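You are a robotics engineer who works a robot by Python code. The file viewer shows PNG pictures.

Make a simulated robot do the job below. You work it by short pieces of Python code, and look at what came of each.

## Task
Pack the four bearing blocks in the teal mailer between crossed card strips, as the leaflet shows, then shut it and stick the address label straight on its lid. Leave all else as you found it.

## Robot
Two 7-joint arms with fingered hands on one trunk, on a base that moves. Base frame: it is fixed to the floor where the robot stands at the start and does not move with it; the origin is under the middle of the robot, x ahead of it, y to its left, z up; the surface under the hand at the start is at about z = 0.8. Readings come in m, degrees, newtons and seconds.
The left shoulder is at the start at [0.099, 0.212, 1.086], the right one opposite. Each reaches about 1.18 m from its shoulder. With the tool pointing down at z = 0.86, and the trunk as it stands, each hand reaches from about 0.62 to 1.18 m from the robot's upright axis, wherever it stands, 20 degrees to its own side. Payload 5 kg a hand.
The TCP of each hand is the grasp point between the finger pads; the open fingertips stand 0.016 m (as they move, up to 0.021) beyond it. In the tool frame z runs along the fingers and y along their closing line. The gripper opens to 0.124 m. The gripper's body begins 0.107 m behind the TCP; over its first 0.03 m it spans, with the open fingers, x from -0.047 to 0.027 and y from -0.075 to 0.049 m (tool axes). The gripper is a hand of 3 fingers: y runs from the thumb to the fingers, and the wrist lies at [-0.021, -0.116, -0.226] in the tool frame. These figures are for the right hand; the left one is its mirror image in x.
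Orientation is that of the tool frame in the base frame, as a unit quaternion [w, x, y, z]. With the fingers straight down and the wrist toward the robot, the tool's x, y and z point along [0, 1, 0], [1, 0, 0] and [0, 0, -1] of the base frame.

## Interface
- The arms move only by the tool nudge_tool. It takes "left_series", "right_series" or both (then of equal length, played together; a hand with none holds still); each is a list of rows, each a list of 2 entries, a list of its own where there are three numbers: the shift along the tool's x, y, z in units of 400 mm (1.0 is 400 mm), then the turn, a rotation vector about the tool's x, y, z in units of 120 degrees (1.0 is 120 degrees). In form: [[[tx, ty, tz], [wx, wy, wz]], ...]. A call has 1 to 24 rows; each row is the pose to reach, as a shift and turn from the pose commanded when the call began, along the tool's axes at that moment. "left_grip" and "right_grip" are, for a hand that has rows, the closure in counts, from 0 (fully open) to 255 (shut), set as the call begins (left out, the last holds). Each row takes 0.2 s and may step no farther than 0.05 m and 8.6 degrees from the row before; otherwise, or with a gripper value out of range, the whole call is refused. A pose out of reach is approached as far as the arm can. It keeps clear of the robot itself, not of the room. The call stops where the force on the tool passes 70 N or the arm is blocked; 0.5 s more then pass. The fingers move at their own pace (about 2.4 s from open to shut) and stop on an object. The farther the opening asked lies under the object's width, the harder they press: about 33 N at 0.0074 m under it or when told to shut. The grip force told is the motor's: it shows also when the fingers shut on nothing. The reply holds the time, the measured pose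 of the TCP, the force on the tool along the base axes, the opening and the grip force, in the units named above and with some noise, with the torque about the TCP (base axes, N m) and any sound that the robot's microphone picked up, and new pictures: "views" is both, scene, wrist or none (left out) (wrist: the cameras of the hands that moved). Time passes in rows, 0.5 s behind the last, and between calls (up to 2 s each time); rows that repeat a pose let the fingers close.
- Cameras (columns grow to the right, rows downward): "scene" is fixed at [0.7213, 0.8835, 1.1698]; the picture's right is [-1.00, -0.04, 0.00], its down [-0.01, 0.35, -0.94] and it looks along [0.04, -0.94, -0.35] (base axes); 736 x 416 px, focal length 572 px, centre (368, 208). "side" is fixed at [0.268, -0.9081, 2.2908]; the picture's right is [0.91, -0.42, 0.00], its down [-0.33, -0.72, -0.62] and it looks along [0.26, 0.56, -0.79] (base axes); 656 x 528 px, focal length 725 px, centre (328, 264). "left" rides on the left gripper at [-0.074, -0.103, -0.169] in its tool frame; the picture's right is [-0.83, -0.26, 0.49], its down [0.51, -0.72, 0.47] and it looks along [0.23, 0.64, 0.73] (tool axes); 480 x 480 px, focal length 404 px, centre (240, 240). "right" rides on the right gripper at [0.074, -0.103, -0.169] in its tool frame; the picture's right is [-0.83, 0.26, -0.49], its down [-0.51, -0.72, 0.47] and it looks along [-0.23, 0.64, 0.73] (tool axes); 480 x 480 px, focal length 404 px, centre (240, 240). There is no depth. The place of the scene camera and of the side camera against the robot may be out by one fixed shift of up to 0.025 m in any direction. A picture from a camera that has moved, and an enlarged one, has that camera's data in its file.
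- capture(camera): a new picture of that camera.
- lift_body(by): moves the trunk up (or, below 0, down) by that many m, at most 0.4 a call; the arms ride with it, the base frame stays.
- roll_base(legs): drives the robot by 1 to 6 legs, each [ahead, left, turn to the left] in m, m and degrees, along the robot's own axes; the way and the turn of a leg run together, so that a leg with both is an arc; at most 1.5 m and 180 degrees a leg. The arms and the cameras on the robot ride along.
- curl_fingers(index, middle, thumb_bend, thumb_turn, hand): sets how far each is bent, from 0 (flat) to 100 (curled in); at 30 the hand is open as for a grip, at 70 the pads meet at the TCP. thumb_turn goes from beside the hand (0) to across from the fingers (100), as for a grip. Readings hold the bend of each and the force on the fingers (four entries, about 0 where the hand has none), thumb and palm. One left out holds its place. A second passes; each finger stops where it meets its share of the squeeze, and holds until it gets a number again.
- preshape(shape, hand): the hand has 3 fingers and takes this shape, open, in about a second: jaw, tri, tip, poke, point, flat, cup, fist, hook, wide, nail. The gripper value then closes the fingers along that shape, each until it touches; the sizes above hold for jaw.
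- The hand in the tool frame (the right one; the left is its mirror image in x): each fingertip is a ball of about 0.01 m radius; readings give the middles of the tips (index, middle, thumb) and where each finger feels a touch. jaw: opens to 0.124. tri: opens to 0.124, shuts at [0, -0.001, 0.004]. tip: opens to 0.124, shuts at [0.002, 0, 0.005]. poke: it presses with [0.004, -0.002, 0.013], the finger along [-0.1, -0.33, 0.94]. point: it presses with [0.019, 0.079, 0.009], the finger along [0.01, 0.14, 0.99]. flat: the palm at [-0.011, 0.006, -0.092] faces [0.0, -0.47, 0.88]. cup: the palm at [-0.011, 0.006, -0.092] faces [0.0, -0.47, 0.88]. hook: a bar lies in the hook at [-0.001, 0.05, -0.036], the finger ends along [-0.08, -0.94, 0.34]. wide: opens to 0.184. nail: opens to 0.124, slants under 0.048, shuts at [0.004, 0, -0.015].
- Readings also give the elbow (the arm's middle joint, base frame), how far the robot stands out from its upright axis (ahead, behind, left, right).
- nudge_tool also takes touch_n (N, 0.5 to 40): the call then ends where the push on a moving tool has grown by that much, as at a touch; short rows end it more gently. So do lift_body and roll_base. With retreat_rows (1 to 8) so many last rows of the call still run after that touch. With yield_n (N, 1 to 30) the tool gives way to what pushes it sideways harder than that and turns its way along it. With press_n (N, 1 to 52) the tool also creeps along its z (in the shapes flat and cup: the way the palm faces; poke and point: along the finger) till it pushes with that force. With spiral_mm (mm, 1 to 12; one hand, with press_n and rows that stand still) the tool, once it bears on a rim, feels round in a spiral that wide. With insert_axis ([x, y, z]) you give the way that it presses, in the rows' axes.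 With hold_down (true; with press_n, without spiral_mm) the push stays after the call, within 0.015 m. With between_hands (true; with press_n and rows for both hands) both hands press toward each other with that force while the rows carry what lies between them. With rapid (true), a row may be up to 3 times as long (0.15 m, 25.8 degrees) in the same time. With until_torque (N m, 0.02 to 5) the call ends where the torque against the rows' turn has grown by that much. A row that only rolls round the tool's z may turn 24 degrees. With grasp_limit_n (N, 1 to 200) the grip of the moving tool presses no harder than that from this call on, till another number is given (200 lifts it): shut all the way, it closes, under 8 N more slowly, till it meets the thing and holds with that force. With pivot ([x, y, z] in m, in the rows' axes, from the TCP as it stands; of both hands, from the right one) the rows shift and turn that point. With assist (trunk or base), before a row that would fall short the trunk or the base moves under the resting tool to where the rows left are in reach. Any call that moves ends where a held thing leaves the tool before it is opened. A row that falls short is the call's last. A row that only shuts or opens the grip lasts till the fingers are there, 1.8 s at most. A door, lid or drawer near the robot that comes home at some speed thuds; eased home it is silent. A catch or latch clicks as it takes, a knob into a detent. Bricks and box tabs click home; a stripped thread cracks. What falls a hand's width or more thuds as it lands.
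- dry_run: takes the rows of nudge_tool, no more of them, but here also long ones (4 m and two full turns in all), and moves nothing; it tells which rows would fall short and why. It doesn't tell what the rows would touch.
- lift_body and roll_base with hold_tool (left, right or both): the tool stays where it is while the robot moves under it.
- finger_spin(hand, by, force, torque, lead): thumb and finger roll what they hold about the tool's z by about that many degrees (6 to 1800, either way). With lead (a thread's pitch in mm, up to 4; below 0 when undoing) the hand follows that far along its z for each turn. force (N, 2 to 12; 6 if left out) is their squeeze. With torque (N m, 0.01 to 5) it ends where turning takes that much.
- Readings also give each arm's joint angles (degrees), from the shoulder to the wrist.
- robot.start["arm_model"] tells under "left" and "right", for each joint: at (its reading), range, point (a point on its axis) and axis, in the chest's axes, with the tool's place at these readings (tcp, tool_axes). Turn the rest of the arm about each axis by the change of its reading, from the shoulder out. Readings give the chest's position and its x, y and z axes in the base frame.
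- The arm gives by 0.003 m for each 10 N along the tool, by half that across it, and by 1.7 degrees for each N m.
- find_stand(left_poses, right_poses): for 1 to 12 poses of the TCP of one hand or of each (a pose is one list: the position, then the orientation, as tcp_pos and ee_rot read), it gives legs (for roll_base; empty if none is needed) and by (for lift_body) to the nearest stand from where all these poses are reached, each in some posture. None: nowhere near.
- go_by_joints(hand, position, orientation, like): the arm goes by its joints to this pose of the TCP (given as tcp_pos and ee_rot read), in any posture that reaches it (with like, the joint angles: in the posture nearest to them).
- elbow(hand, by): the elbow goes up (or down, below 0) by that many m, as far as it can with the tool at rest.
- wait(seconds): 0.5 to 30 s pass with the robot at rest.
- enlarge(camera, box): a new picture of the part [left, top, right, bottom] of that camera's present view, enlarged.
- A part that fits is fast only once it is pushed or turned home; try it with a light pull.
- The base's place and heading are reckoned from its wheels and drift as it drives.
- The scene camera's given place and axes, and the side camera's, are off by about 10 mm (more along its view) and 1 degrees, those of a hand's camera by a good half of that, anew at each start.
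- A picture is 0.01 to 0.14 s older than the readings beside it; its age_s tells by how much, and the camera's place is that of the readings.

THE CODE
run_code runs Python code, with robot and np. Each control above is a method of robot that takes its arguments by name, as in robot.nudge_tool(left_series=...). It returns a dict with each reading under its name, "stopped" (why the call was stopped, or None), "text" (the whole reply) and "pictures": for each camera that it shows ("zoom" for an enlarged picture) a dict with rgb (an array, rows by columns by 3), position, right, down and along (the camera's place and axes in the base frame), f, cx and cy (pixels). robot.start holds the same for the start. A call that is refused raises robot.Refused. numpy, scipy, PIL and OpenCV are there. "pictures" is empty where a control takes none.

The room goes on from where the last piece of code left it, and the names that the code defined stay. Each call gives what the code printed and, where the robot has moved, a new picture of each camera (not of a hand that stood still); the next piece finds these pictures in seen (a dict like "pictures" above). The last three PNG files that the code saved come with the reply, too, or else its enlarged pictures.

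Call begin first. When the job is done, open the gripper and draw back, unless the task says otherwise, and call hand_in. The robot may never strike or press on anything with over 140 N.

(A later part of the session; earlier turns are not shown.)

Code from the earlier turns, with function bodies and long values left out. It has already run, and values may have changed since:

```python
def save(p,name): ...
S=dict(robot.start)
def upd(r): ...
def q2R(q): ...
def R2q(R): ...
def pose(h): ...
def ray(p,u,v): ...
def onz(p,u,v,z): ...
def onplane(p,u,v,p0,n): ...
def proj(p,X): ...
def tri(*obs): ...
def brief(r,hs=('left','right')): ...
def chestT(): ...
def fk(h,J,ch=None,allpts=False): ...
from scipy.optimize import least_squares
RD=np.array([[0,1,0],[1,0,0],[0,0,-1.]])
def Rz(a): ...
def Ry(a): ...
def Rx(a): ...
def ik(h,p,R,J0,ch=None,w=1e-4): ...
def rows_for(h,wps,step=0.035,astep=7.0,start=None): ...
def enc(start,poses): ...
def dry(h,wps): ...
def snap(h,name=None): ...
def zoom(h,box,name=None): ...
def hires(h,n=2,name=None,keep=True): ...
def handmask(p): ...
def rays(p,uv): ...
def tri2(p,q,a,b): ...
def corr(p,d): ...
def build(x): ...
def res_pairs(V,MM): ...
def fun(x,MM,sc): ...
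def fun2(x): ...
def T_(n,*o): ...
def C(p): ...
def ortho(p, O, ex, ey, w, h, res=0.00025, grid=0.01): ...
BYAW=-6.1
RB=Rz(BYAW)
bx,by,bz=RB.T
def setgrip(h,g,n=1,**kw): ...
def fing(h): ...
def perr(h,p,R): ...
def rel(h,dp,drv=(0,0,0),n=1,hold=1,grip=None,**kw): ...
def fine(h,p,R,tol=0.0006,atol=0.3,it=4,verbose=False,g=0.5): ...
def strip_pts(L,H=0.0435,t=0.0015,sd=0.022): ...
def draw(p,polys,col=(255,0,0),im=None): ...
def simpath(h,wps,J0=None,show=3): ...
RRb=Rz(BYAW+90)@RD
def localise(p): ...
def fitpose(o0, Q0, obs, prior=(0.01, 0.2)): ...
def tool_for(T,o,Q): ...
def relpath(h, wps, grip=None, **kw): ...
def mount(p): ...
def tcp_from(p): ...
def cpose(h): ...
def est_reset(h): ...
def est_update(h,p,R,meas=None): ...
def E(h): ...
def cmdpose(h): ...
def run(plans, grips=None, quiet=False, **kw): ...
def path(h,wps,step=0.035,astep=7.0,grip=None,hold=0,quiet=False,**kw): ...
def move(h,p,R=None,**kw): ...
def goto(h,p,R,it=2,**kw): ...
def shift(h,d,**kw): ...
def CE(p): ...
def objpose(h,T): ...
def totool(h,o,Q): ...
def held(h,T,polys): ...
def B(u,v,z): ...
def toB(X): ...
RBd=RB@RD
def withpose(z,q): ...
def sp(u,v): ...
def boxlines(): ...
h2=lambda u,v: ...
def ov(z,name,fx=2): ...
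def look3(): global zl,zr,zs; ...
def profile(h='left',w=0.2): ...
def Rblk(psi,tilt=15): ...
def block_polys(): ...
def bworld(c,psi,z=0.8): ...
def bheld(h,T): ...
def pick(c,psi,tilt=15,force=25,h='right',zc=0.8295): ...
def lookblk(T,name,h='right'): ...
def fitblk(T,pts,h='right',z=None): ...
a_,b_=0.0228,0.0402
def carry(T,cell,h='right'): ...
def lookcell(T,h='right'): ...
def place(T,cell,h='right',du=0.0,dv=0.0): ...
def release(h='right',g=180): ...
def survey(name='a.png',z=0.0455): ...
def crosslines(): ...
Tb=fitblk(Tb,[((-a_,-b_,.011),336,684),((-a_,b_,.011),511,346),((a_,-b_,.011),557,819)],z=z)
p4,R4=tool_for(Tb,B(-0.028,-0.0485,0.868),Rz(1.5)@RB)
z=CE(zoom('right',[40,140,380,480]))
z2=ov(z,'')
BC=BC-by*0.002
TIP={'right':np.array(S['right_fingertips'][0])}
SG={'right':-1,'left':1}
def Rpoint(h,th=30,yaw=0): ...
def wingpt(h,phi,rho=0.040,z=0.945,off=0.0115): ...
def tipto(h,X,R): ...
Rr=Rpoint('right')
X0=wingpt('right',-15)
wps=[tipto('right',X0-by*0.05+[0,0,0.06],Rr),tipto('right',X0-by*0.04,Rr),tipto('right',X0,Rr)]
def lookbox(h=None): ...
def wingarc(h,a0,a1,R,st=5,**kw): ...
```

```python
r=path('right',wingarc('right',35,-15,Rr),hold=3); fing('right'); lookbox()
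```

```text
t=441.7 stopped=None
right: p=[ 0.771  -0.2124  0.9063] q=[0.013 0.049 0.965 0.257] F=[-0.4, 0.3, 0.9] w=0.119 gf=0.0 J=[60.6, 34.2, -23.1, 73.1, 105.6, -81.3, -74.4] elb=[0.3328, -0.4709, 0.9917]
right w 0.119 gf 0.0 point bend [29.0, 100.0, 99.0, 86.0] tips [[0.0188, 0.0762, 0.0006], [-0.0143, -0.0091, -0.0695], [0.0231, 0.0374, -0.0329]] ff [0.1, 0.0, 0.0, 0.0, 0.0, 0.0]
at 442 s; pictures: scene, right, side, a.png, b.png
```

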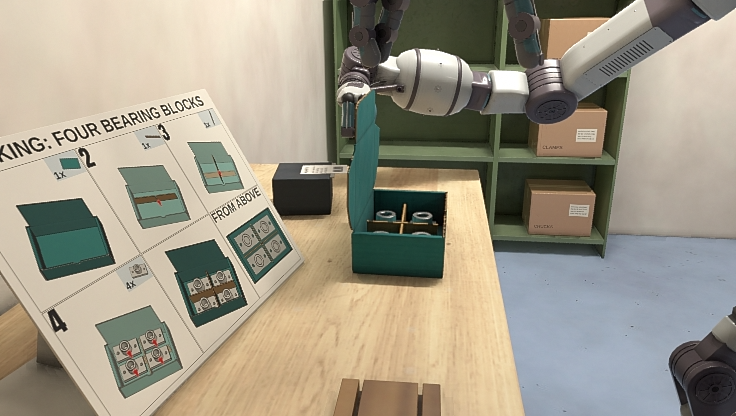

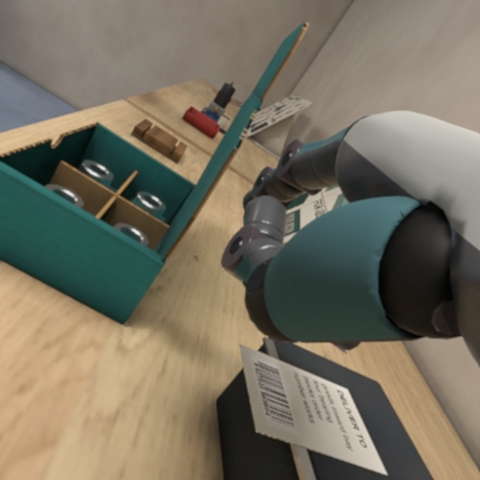

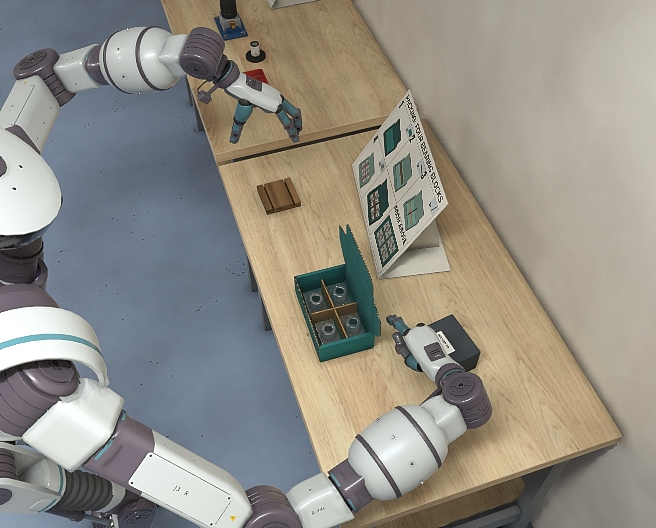

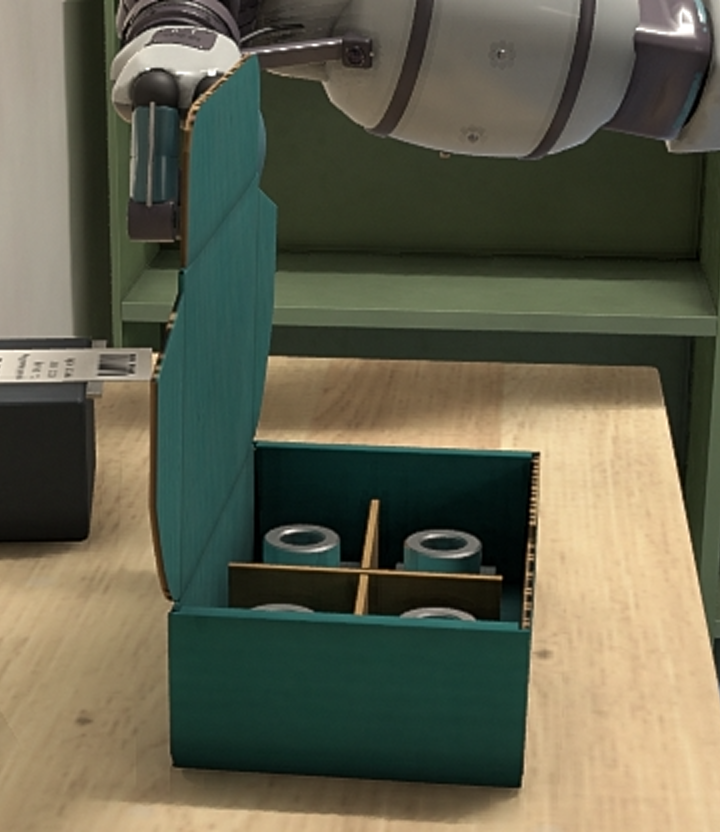

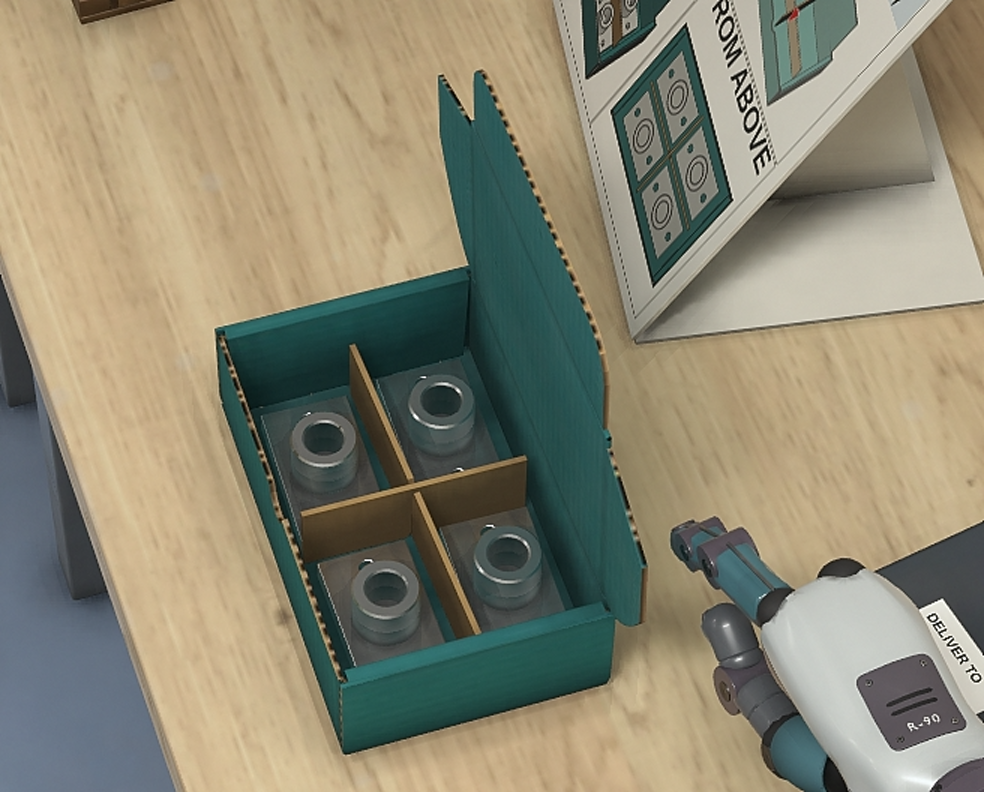

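```python
BX=dict(al=1.7,wl=0.,wr=1.,fl=0.)
HZ=0.8665; HU=0.066; LL=0.1285
def setbox(c,yaw):
    global BC,BYAW,RB,bx,by,bz,RBd,RRb
    BC=np.array([c[0],c[1],0.8]); BYAW=yaw; RB=Rz(yaw); bx,by,bz=RB.T; RBd=RB@RD; RRb=Rz(yaw+90)@RD
def lidframe(al):
    a=np.radians(al); d=-np.sin(a)*bx+np.cos(a)*bz; n=np.cos(a)*bx+np.sin(a)*bz   # d along lid, n outer normal
    return B(HU,0,HZ),d,n
WO=np.array([[0,0.003],[0.010,0.0055],[0.020,0.012],[0.031,0.023],[0.043,0.040],[0.0535,0.057],[0.0535,0.103],[0,0.123]])
FO=np.array([[0.092,0],[0.092,0.036],[0.089,0.046],[0.082,0.053],[0.072,0.056]])
def wingP(s,phi,al,rho,l):
    o,d,n=lidframe(al); a=np.radians(phi); return o+s*0.0965*by+np.multiply.outer(l,d)+np.multiply.outer(rho,s*np.cos(a)*by-np.sin(a)*n)
def flapP(psi,al,v,l):
    o,d,n=lidframe(al); a=np.radians(psi); return o+d*LL+np.multiply.outer(v,by)+np.multiply.outer(l,np.cos(a)*d-np.sin(a)*n)
def boxmodel(b=None):
    b=b or BX; o,d,n=lidframe(b['al'])
    r=lambda u0,u1,v0,v1,z:np.array([B(u0,v0,z),B(u1,v0,z),B(u1,v1,z),B(u0,v1,z),B(u0,v0,z)])
    out=[r(-0.064,0.064,-0.1005,0.1005,0.866),r(-0.0675,0.0675,-0.109,0.109,0.866),r(-0.0675,0.0675,-0.109,0.109,0.8005)]
    out.append(np.array([o+0.0965*by,o+0.0965*by+d*LL,o-0.0965*by+d*LL,o-0.0965*by]))
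    out+= [wingP(1,b['wl'],b['al'],WO[:,0],WO[:,1]),wingP(-1,b['wr'],b['al'],WO[:,0],WO[:,1])]
    F=np.vstack([FO,FO[::-1]*[-1,1]]); out.append(flapP(b['fl'],b['al'],F[:,0],F[:,1])); return out
def lookbox(model=True):
    global ZC,ZD
    ZC=ov(CE(zoom('scene',[320,75,480,290])),'',2); ZD=ov(CE(zoom('side',[280,210,420,370])),'',1.5); drawbox(model)
def drawbox(model=True):
    m=boxmodel() if model else []
    save(draw(ZC,m)[:,380:1100],'a.png'); save(draw(ZD,m),'b.png')
def fitbox(cs,ds,extra=()):
    K={'TFL':(-.0675,.109,.866),'TBL':(.0675,.109,.866),'TFR':(-.0675,-.109,.866),'TBR':(.0675,-.109,.866),'BFL':(-.0675,.109,.8005),'BBL':(.0675,.109,.8005),'BFR':(-.0675,-.109,.8005),'BBR':(.0675,-.109,.8005)}
    obs=[(ZC,K[k],u+380,v) for k,(u,v) in cs.items()]+[(ZD,K[k],u,v) for k,(u,v) in ds.items()]+[(z,K[k],u,v) for z,k,u,v in extra]
    def f(x):
        r=[]
        for p,m,u,v in obs:
            X=np.array([x[0],x[1],0])+Rz(x[2])@np.array(m); d=(X-p['position'])@p['along']; r+=list((proj(p,X)-[u,v])*d/p['f']*1000)
        return np.array(r)
    s=least_squares(f,[BC[0],BC[1],BYAW],x_scale=[.001,.001,1]); print('box',s.x,'was',BC[:2],BYAW,s.fun.round(1)); return s.x
lookbox()
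xa=fitbox(dict(TBL=(168,613),TFL=(529,629),BBL=(173,766),BFL=(523,786),TFR=(529,451)),dict(TFL=(216,331),BFR=(355,753),BBR=(617,678)))
xb=fitbox(dict(TBL=(168,613),TFL=(529,629),BBL=(172,765),BFL=(521,786),TFR=(540,452)),dict(TFL=(216,329),BFR=(344,753),BBR=(610,682)))
BIAS=np.array([BC[0],BC[1],BYAW])-xa; print(BIAS)
setbox((xb+BIAS)[:2],(xb+BIAS)[2]); drawbox()
```

```text
box [ 0.6856 -0.0029 -6.1693] was [ 0.6851 -0.0029] -6.1 [ 0.6  0.4  0.1  0.3 -0.5  1.7 -0.2  1.2  0.4 -0.2  0.7 -0.   0.1  1.4  0.3  0. ]
box [ 0.6835 -0.0026 -7.4638] was [ 0.6851 -0.0029] -6.1 [ 0.5 -0.2 -0.2  0.9 -0.2  1.4  0.2  1.8 -0.  -0.1  0.5 -0.3  0.5  1.3 -0.1  0.6]
[-0.0005  0.      0.0693]
at 444 s; pictures: a.png, b.png
```

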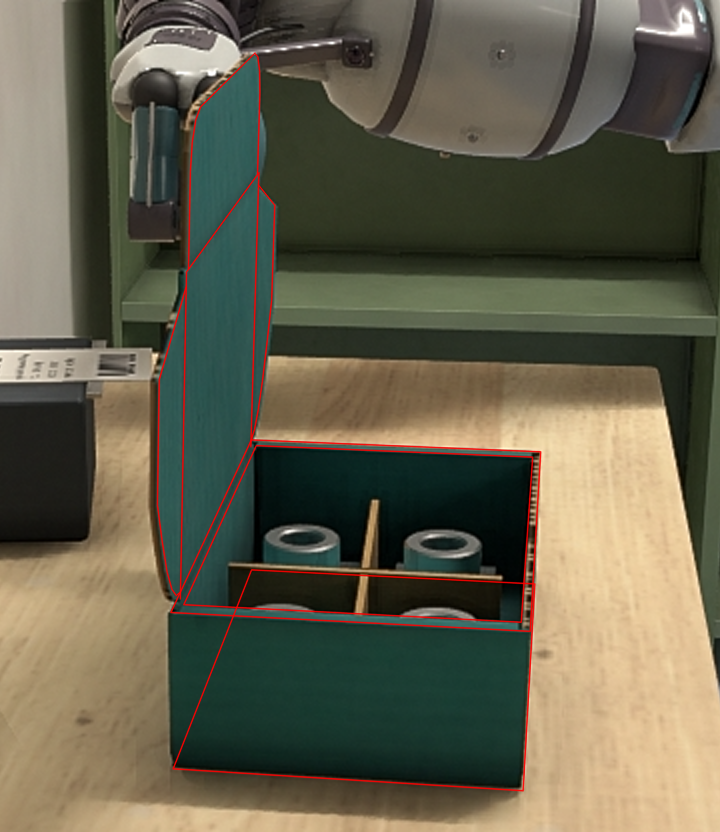

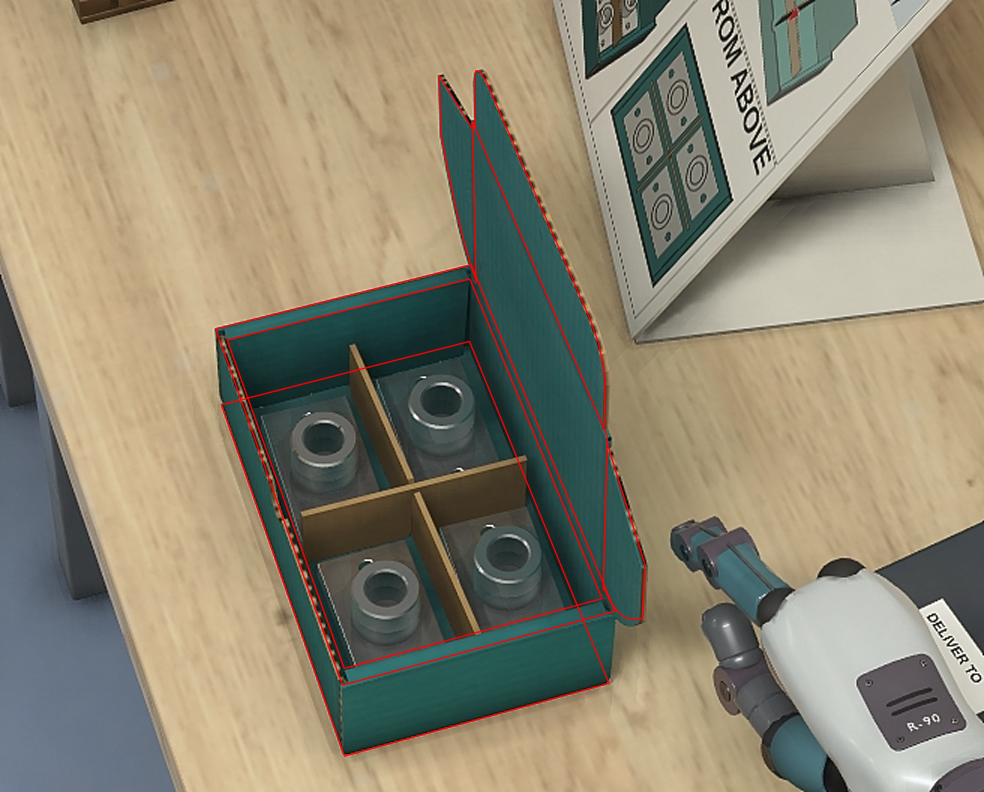

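```python
pH=B(0.0645,0.005,0.986)
wps=[(B(0.0645,0.10,1.12),RBd),(pH+[0,0,0.11],RBd)]
dry('left',wps+[(pH,RBd)])
path('left',wps,grip=185); goto('left',pH+[0,0,0.10],RBd,quiet=True)
r=goto('left',pH,RBd,step=0.01,touch_n=3)
if not r['stopped']:
    r=setgrip('left',255,grasp_limit_n=25); setgrip('left',255,n=2); fing('left')
    r=shift('left',[0,0,-0.0015],hold=2)
lookbox()
```

```text
every row is in reach
left fingertips at the last pose, as now bent (base frame): [[0.816, -0.024, 0.982], [0.82, -0.001, 0.981], [0.675, 0.003, 0.984]]
t=448.9 stopped=None
left: p=[ 0.7455 -0.0078  1.0952] q=[0.002 0.751 0.66  0.001] F=[-0.8, 0.6, -0.1] w=0.0331 gf=0.0 J=[92.9, 27.9, -60.8, 107.4, 44.6, -94.5, 56.6] elb=[0.4797, 0.4082, 1.1536]
t=454.1 stopped=None
left: p=[ 0.7472 -0.0062  0.9855] q=[0.002 0.751 0.66  0.   ] F=[0.7, 0.0, -0.6] w=0.033 gf=0.1 J=[85.8, 29.5, -65.4, 106.6, 37.7, -86.7, 58.1] elb=[0.4523, 0.4217, 1.1033]
left w 0.0001 gf 24.6 jaw bend [70.0, 70.0, 70.0, 100.0] tips [[-0.0093, 0.0085, 0.0054], [0.0168, 0.0093, 0.0055], [-0.0009, -0.0091, 0.003]] ff [14.4, 8.1, 0.1, 0.0, 22.4, 0.1]
t=458.0 stopped=None
left: p=[ 0.7472 -0.0058  0.9852] q=[0.003 0.752 0.659 0.001] F=[0.9, -1.1, 0.0] w=0.0001 gf=24.5 J=[85.6, 29.6, -65.3, 106.8, 37.6, -86.5, 58.0] elb=[0.4522, 0.4216, 1.1015]
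at 458 s; pictures: scene, left, side, a.png, b.png
```

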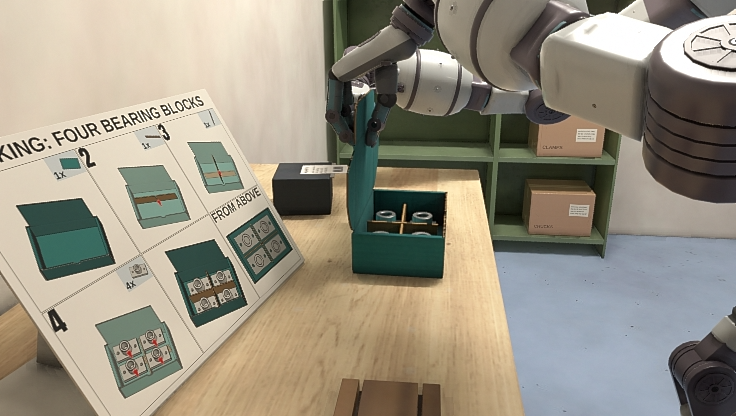

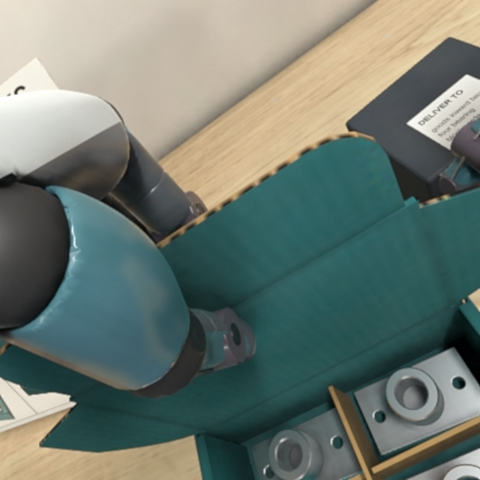

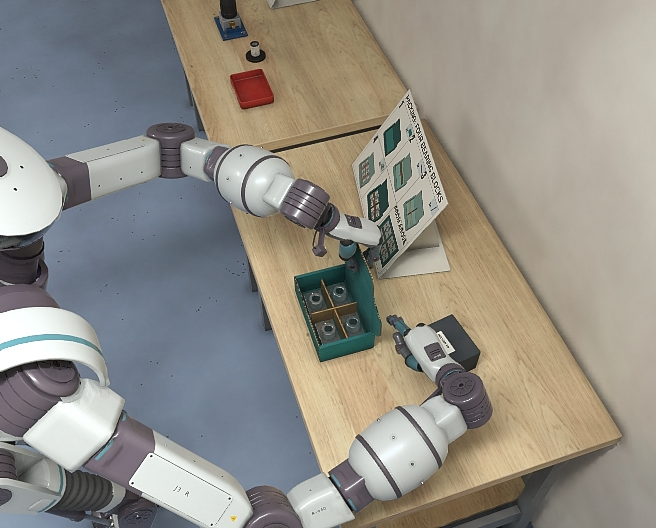

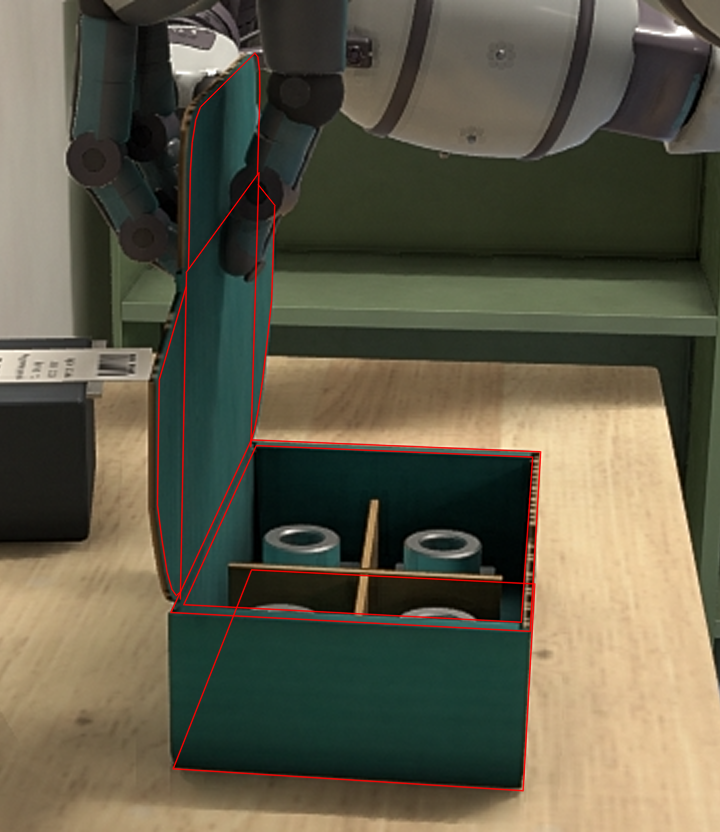

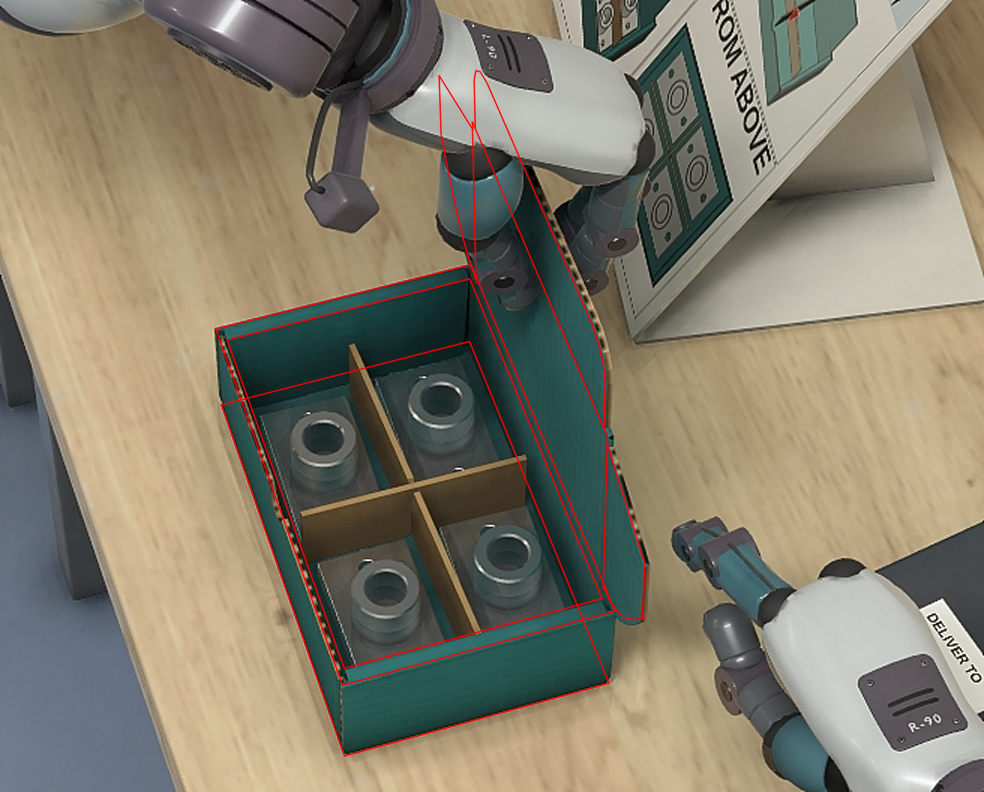

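```python
shift('left',[0,0,-0.002],hold=3); fing('left')
def wingpt(h,phi,rho=0.043,l=0.080,off=0.0125):
    s=SG[h]; o,d,n=lidframe(BX['al']); a=np.radians(phi)
    return wingP(s,phi,BX['al'],rho,l)+off*(np.cos(a)*n+s*np.sin(a)*by)
BX['al']=1.2; Rr=Rpoint('right')
r=path('right',wingarc('right',-10,60,Rr),hold=3,touch_n=8); brief(r,('left',)); fing('right'); BX['wr']=60; lookbox()
```

```text
t=458.9 stopped=None
left: p=[ 0.7451 -0.004   0.9849] q=[-0.002  0.753  0.658  0.001] F=[-0.6, -1.6, 4.0] w=0.0001 gf=25.0 J=[85.7, 29.5, -65.4, 106.7, 37.8, -87.0, 57.9] elb=[0.45, 0.4208, 1.1004]
left w 0.0001 gf 25.0 jaw bend [70.0, 70.0, 70.0, 100.0] tips [[-0.0093, 0.0085, 0.0054], [0.016, 0.009, 0.0041], [-0.0009, -0.0091, 0.003]] ff [15.7, 8.5, 0.1, 0.0, 23.3, 0.0]
t=463.0 stopped=None
right: p=[ 0.7104 -0.2049  0.9076] q=[0.016 0.062 0.964 0.258] F=[1.3, -1.0, 0.1] w=0.119 gf=0.0 J=[52.1, 38.7, -20.7, 86.5, 106.4, -76.0, -68.9] elb=[0.2766, -0.5, 0.9697]
t=463.0 stopped=None
left: p=[ 0.7464 -0.0045  0.9871] q=[-0.004  0.753  0.658  0.002] F=[-1.1, 0.3, 5.9] w=0.0001 gf=24.7 J=[85.7, 29.5, -65.5, 106.5, 37.9, -86.9, 57.7] elb=[0.4507, 0.4187, 1.1059]
right w 0.119 gf 0.0 point bend [28.0, 100.0, 99.0, 86.0] tips [[0.0188, 0.0762, 0.0006], [-0.0143, -0.0091, -0.0695], [0.0231, 0.0374, -0.0329]] ff [2.6, 0.0, 0.1, 0.0, 0.1, 0.0]
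at 463 s; pictures: scene, right, side, a.png, b.png
```

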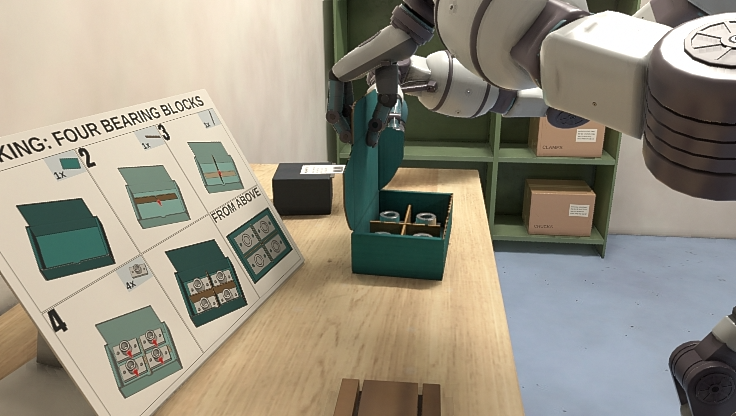

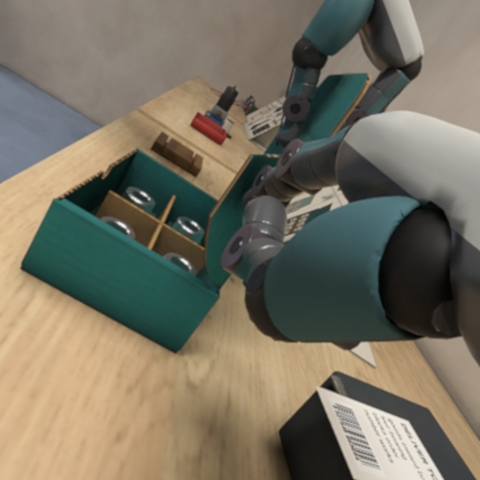

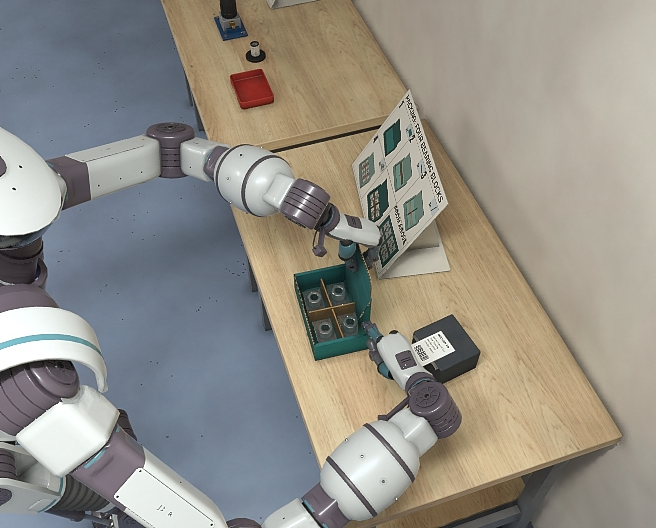

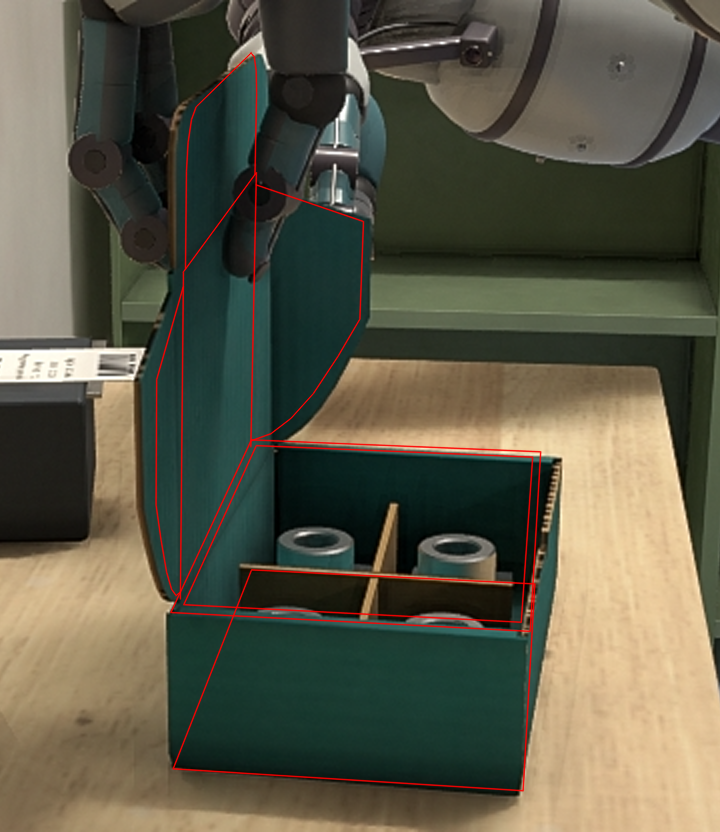

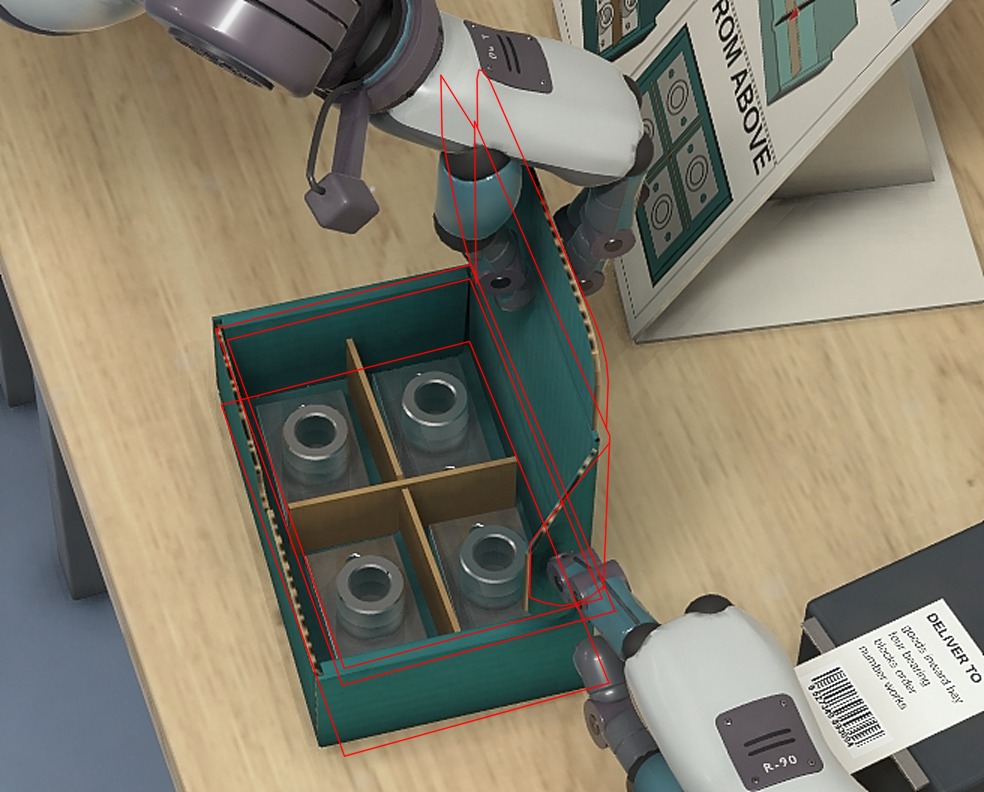

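```python
def refit(cs,ds):
    x=fitbox(cs,ds)+BIAS; setbox(x[:2],x[2])
refit(dict(TBL=(166,613),TFL=(527,632),BBL=(171,766),BFL=(519,792),TFR=(562,458)),dict(TFL=(213,319),BFR=(319,746)))
BX['al']=-0.5
r=path('right',wingarc('right',57,115,Rr),hold=3,touch_n=8); brief(r,('left',)); fing('right'); BX['wr']=115; lookbox()
```

```text
box [  0.679    0.0011 -10.3766] was [ 0.683  -0.0026] -7.3944261769012005 [ 0.9 -0.4 -0.3  2.2 -0.1  0.8  0.1  2.4  0.3 -0.3  0.9 -0.2  0.7  1.9]
t=466.6 stopped=None
right: p=[ 0.6938 -0.1601  0.9084] q=[0.017 0.06  0.964 0.257] F=[-1.4, -1.1, 0.5] w=0.0 gf=0.0 J=[50.6, 37.4, -21.9, 91.5, 103.9, -73.1, -65.5] elb=[0.2687, -0.4952, 0.9598]
t=466.6 stopped=None
left: p=[ 0.7469 -0.0044  0.9871] q=[-0.004  0.753  0.658  0.002] F=[-0.2, 0.7, 4.2] w=0.0001 gf=25.1 J=[85.7, 29.5, -65.5, 106.5, 37.8, -86.9, 57.6] elb=[0.4507, 0.4187, 1.1059]
right w 0.0 gf 0.0 point bend [27.0, 100.0, 99.0, 86.0] tips [[0.019, 0.0785, -0.0005], [-0.0143, -0.0091, -0.0695], [0.0231, 0.0374, -0.0329]] ff [1.5, 0.1, 0.0, 0.0, 0.0, 0.0]
at 467 s; pictures: scene, right, side, a.png, b.png
```

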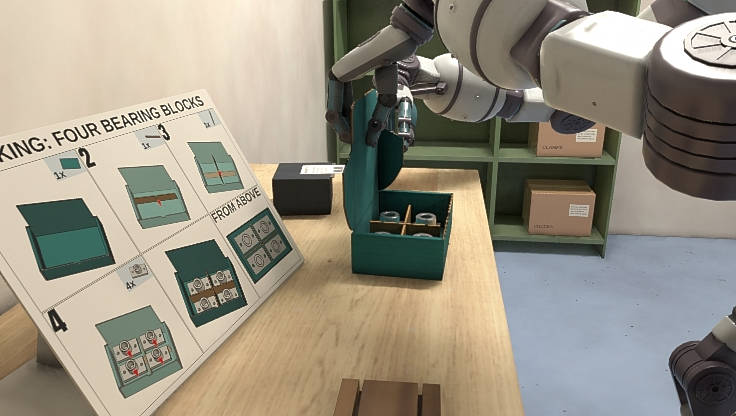

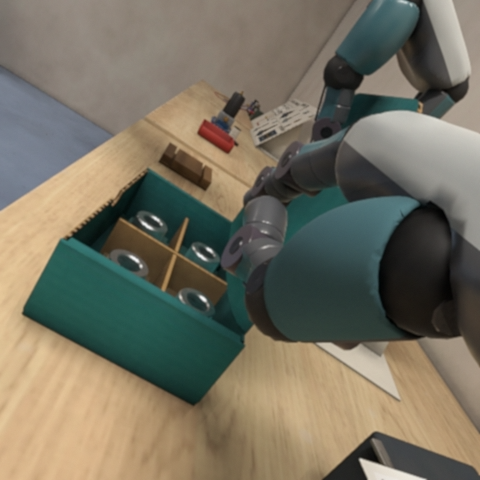

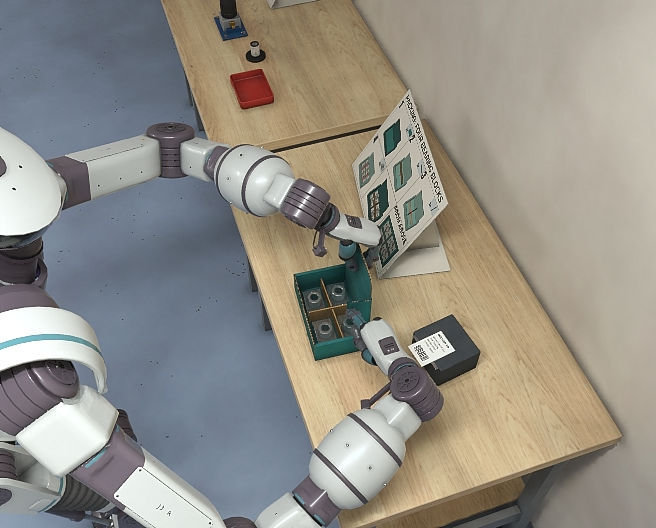

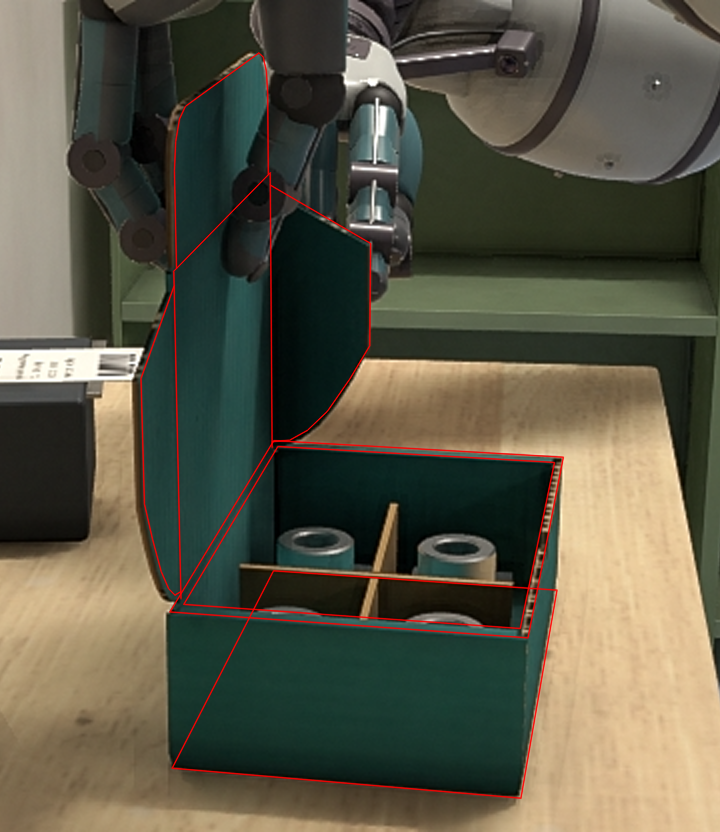

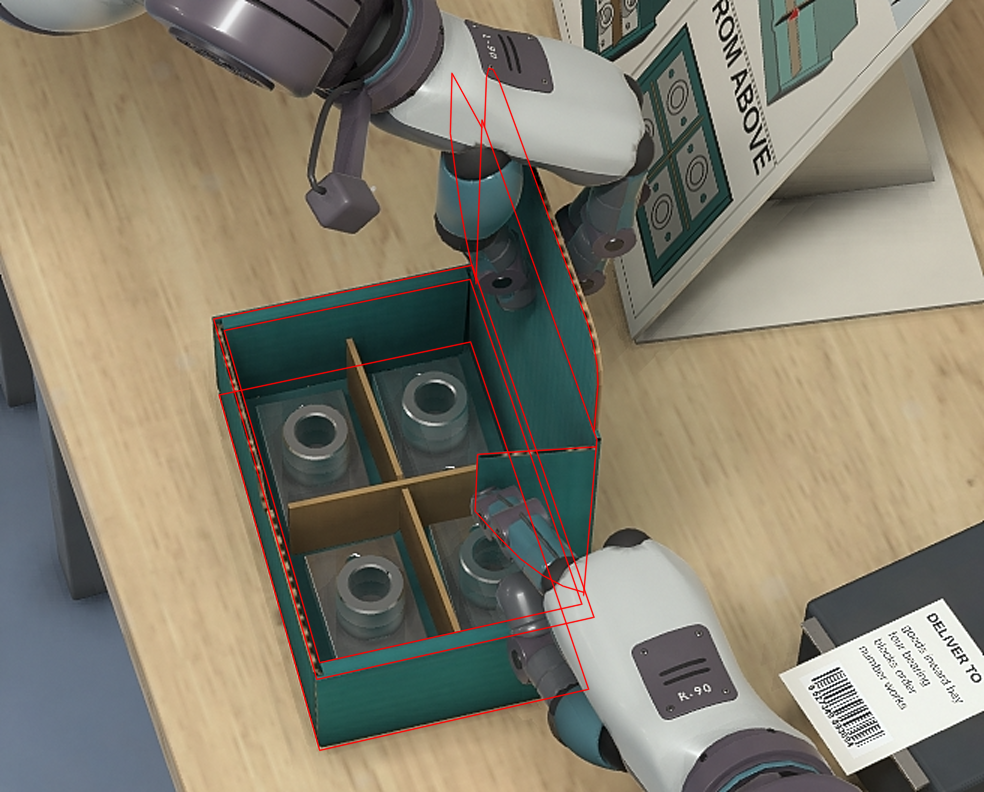

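```python
r=path('right',wingarc('right',115,45,Rr,st=8),hold=3); fing('right'); upd(robot.wait(seconds=2)); BX['wr']=90; lookbox()
```

```text
t=469.1 stopped=None
right: p=[ 0.7107 -0.2091  0.9092] q=[0.016 0.061 0.965 0.256] F=[0.2, -0.4, 0.6] w=0.0 gf=0.0 J=[52.3, 39.1, -20.8, 86.4, 106.8, -76.4, -69.3] elb=[0.2758, -0.5038, 0.9742]
right w 0.0 gf 0.0 point bend [28.0, 100.0, 99.0, 86.0] tips [[0.019, 0.0785, -0.0005], [-0.0143, -0.0091, -0.0695], [0.0231, 0.0374, -0.0329]] ff [0.0, 0.1, 0.0, 0.0, 0.1, 0.1]
at 471 s; pictures: scene, right, side, a.png, b.png
```

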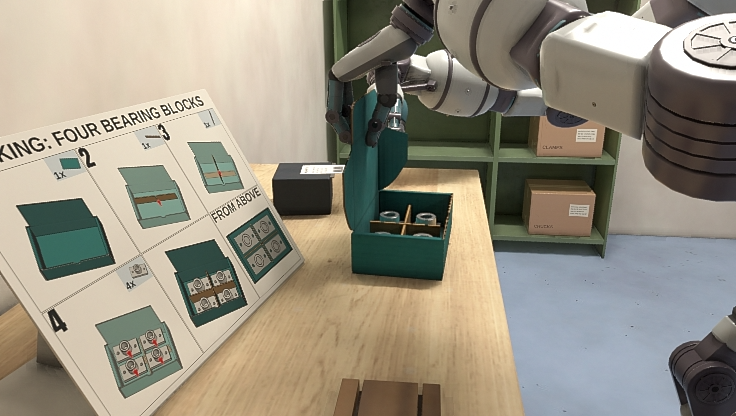

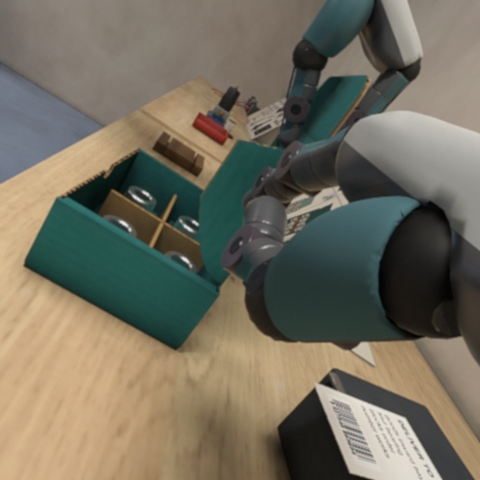

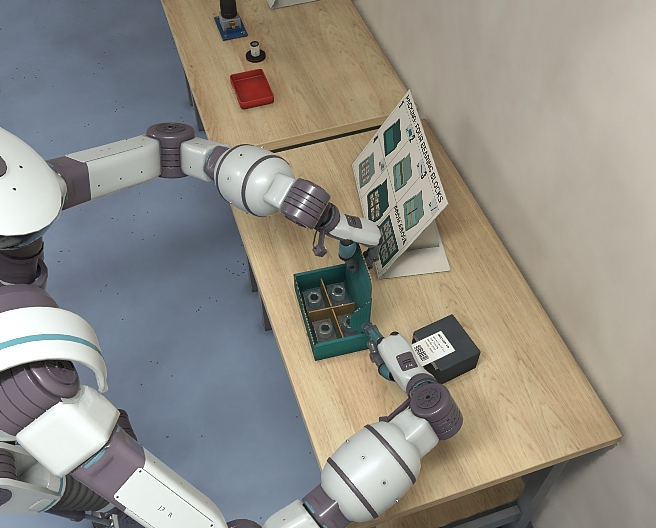

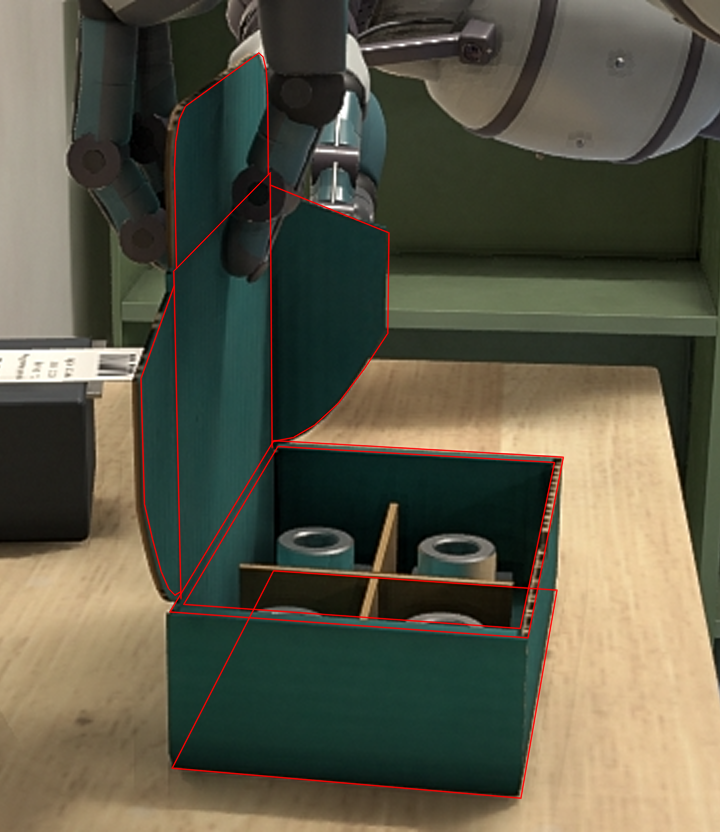

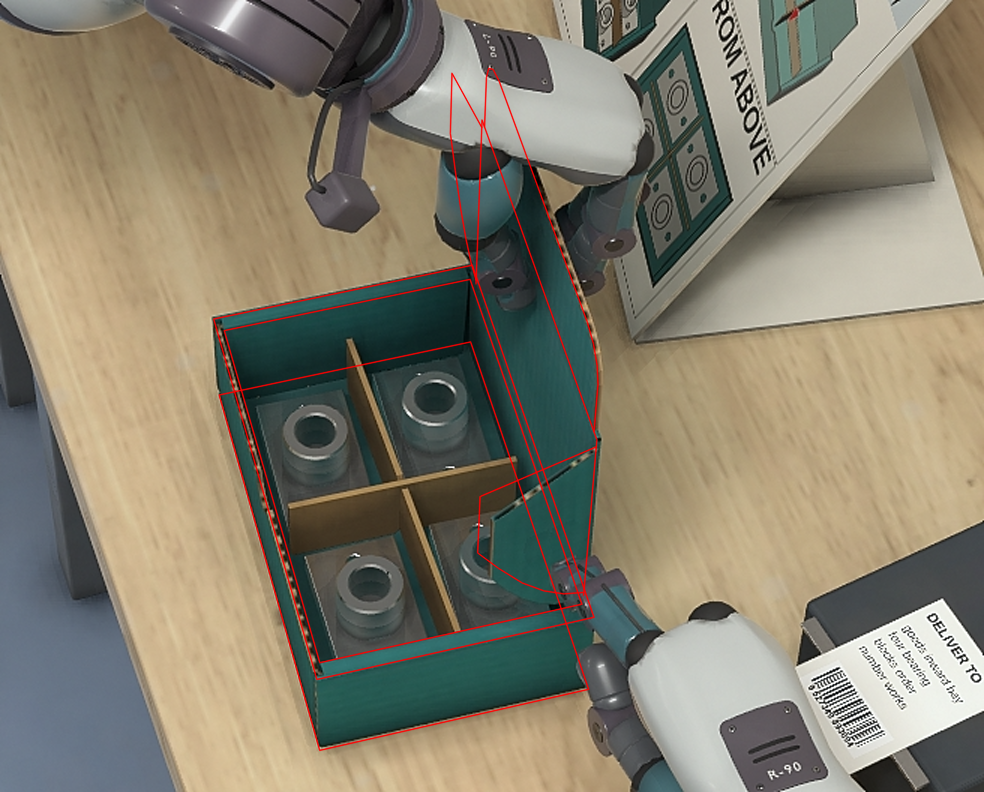

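```python
def wingang(s,z,u,v,l=0.103):
    A=np.arange(-20,170,0.25); d=[np.linalg.norm(proj(z,wingP(s,a,BX['al'],0.0535,l))-[u,v]) for a in A]; i=int(np.argmin(d)); print('wing',s,A[i],round(d[i],1)); return A[i]
wingang(-1,ZD,494,519)
path('right',wingarc('right',45,126,Rr,st=6),hold=3,touch_n=8); fing('right'); BX['wr']=126; lookbox(); save(draw(ZD,boxmodel()),'c.png')
path('right',wingarc('right',126,55,Rr,st=8),hold=3); upd(robot.wait(seconds=2)); BX['wr']=90; lookbox()
```

```text
wing -1 75.25 2.4
t=474.7 stopped=None
right: p=[ 0.6982 -0.1524  0.9078] q=[0.017 0.059 0.964 0.257] F=[-0.9, -1.5, -0.6] w=0.0 gf=0.1 J=[51.4, 36.7, -22.7, 91.2, 103.2, -72.7, -65.1] elb=[0.2751, -0.4842, 0.9594]
right w 0.0 gf 0.1 point bend [28.0, 100.0, 99.0, 86.0] tips [[0.0194, 0.0763, -0.0003], [-0.0143, -0.0091, -0.0695], [0.0231, 0.0374, -0.0329]] ff [1.6, 0.1, 0.0, 0.1, 0.0, 0.0]
t=477.2 stopped=None
right: p=[ 0.7023 -0.2049  0.9075] q=[0.016 0.061 0.964 0.257] F=[-0.3, -0.4, 0.0] w=0.1189 gf=0.1 J=[51.4, 39.5, -20.7, 88.1, 106.7, -75.6, -68.5] elb=[0.2707, -0.5065, 0.9696]
at 479 s; pictures: scene, right, side, c.png, a.png, b.png
```

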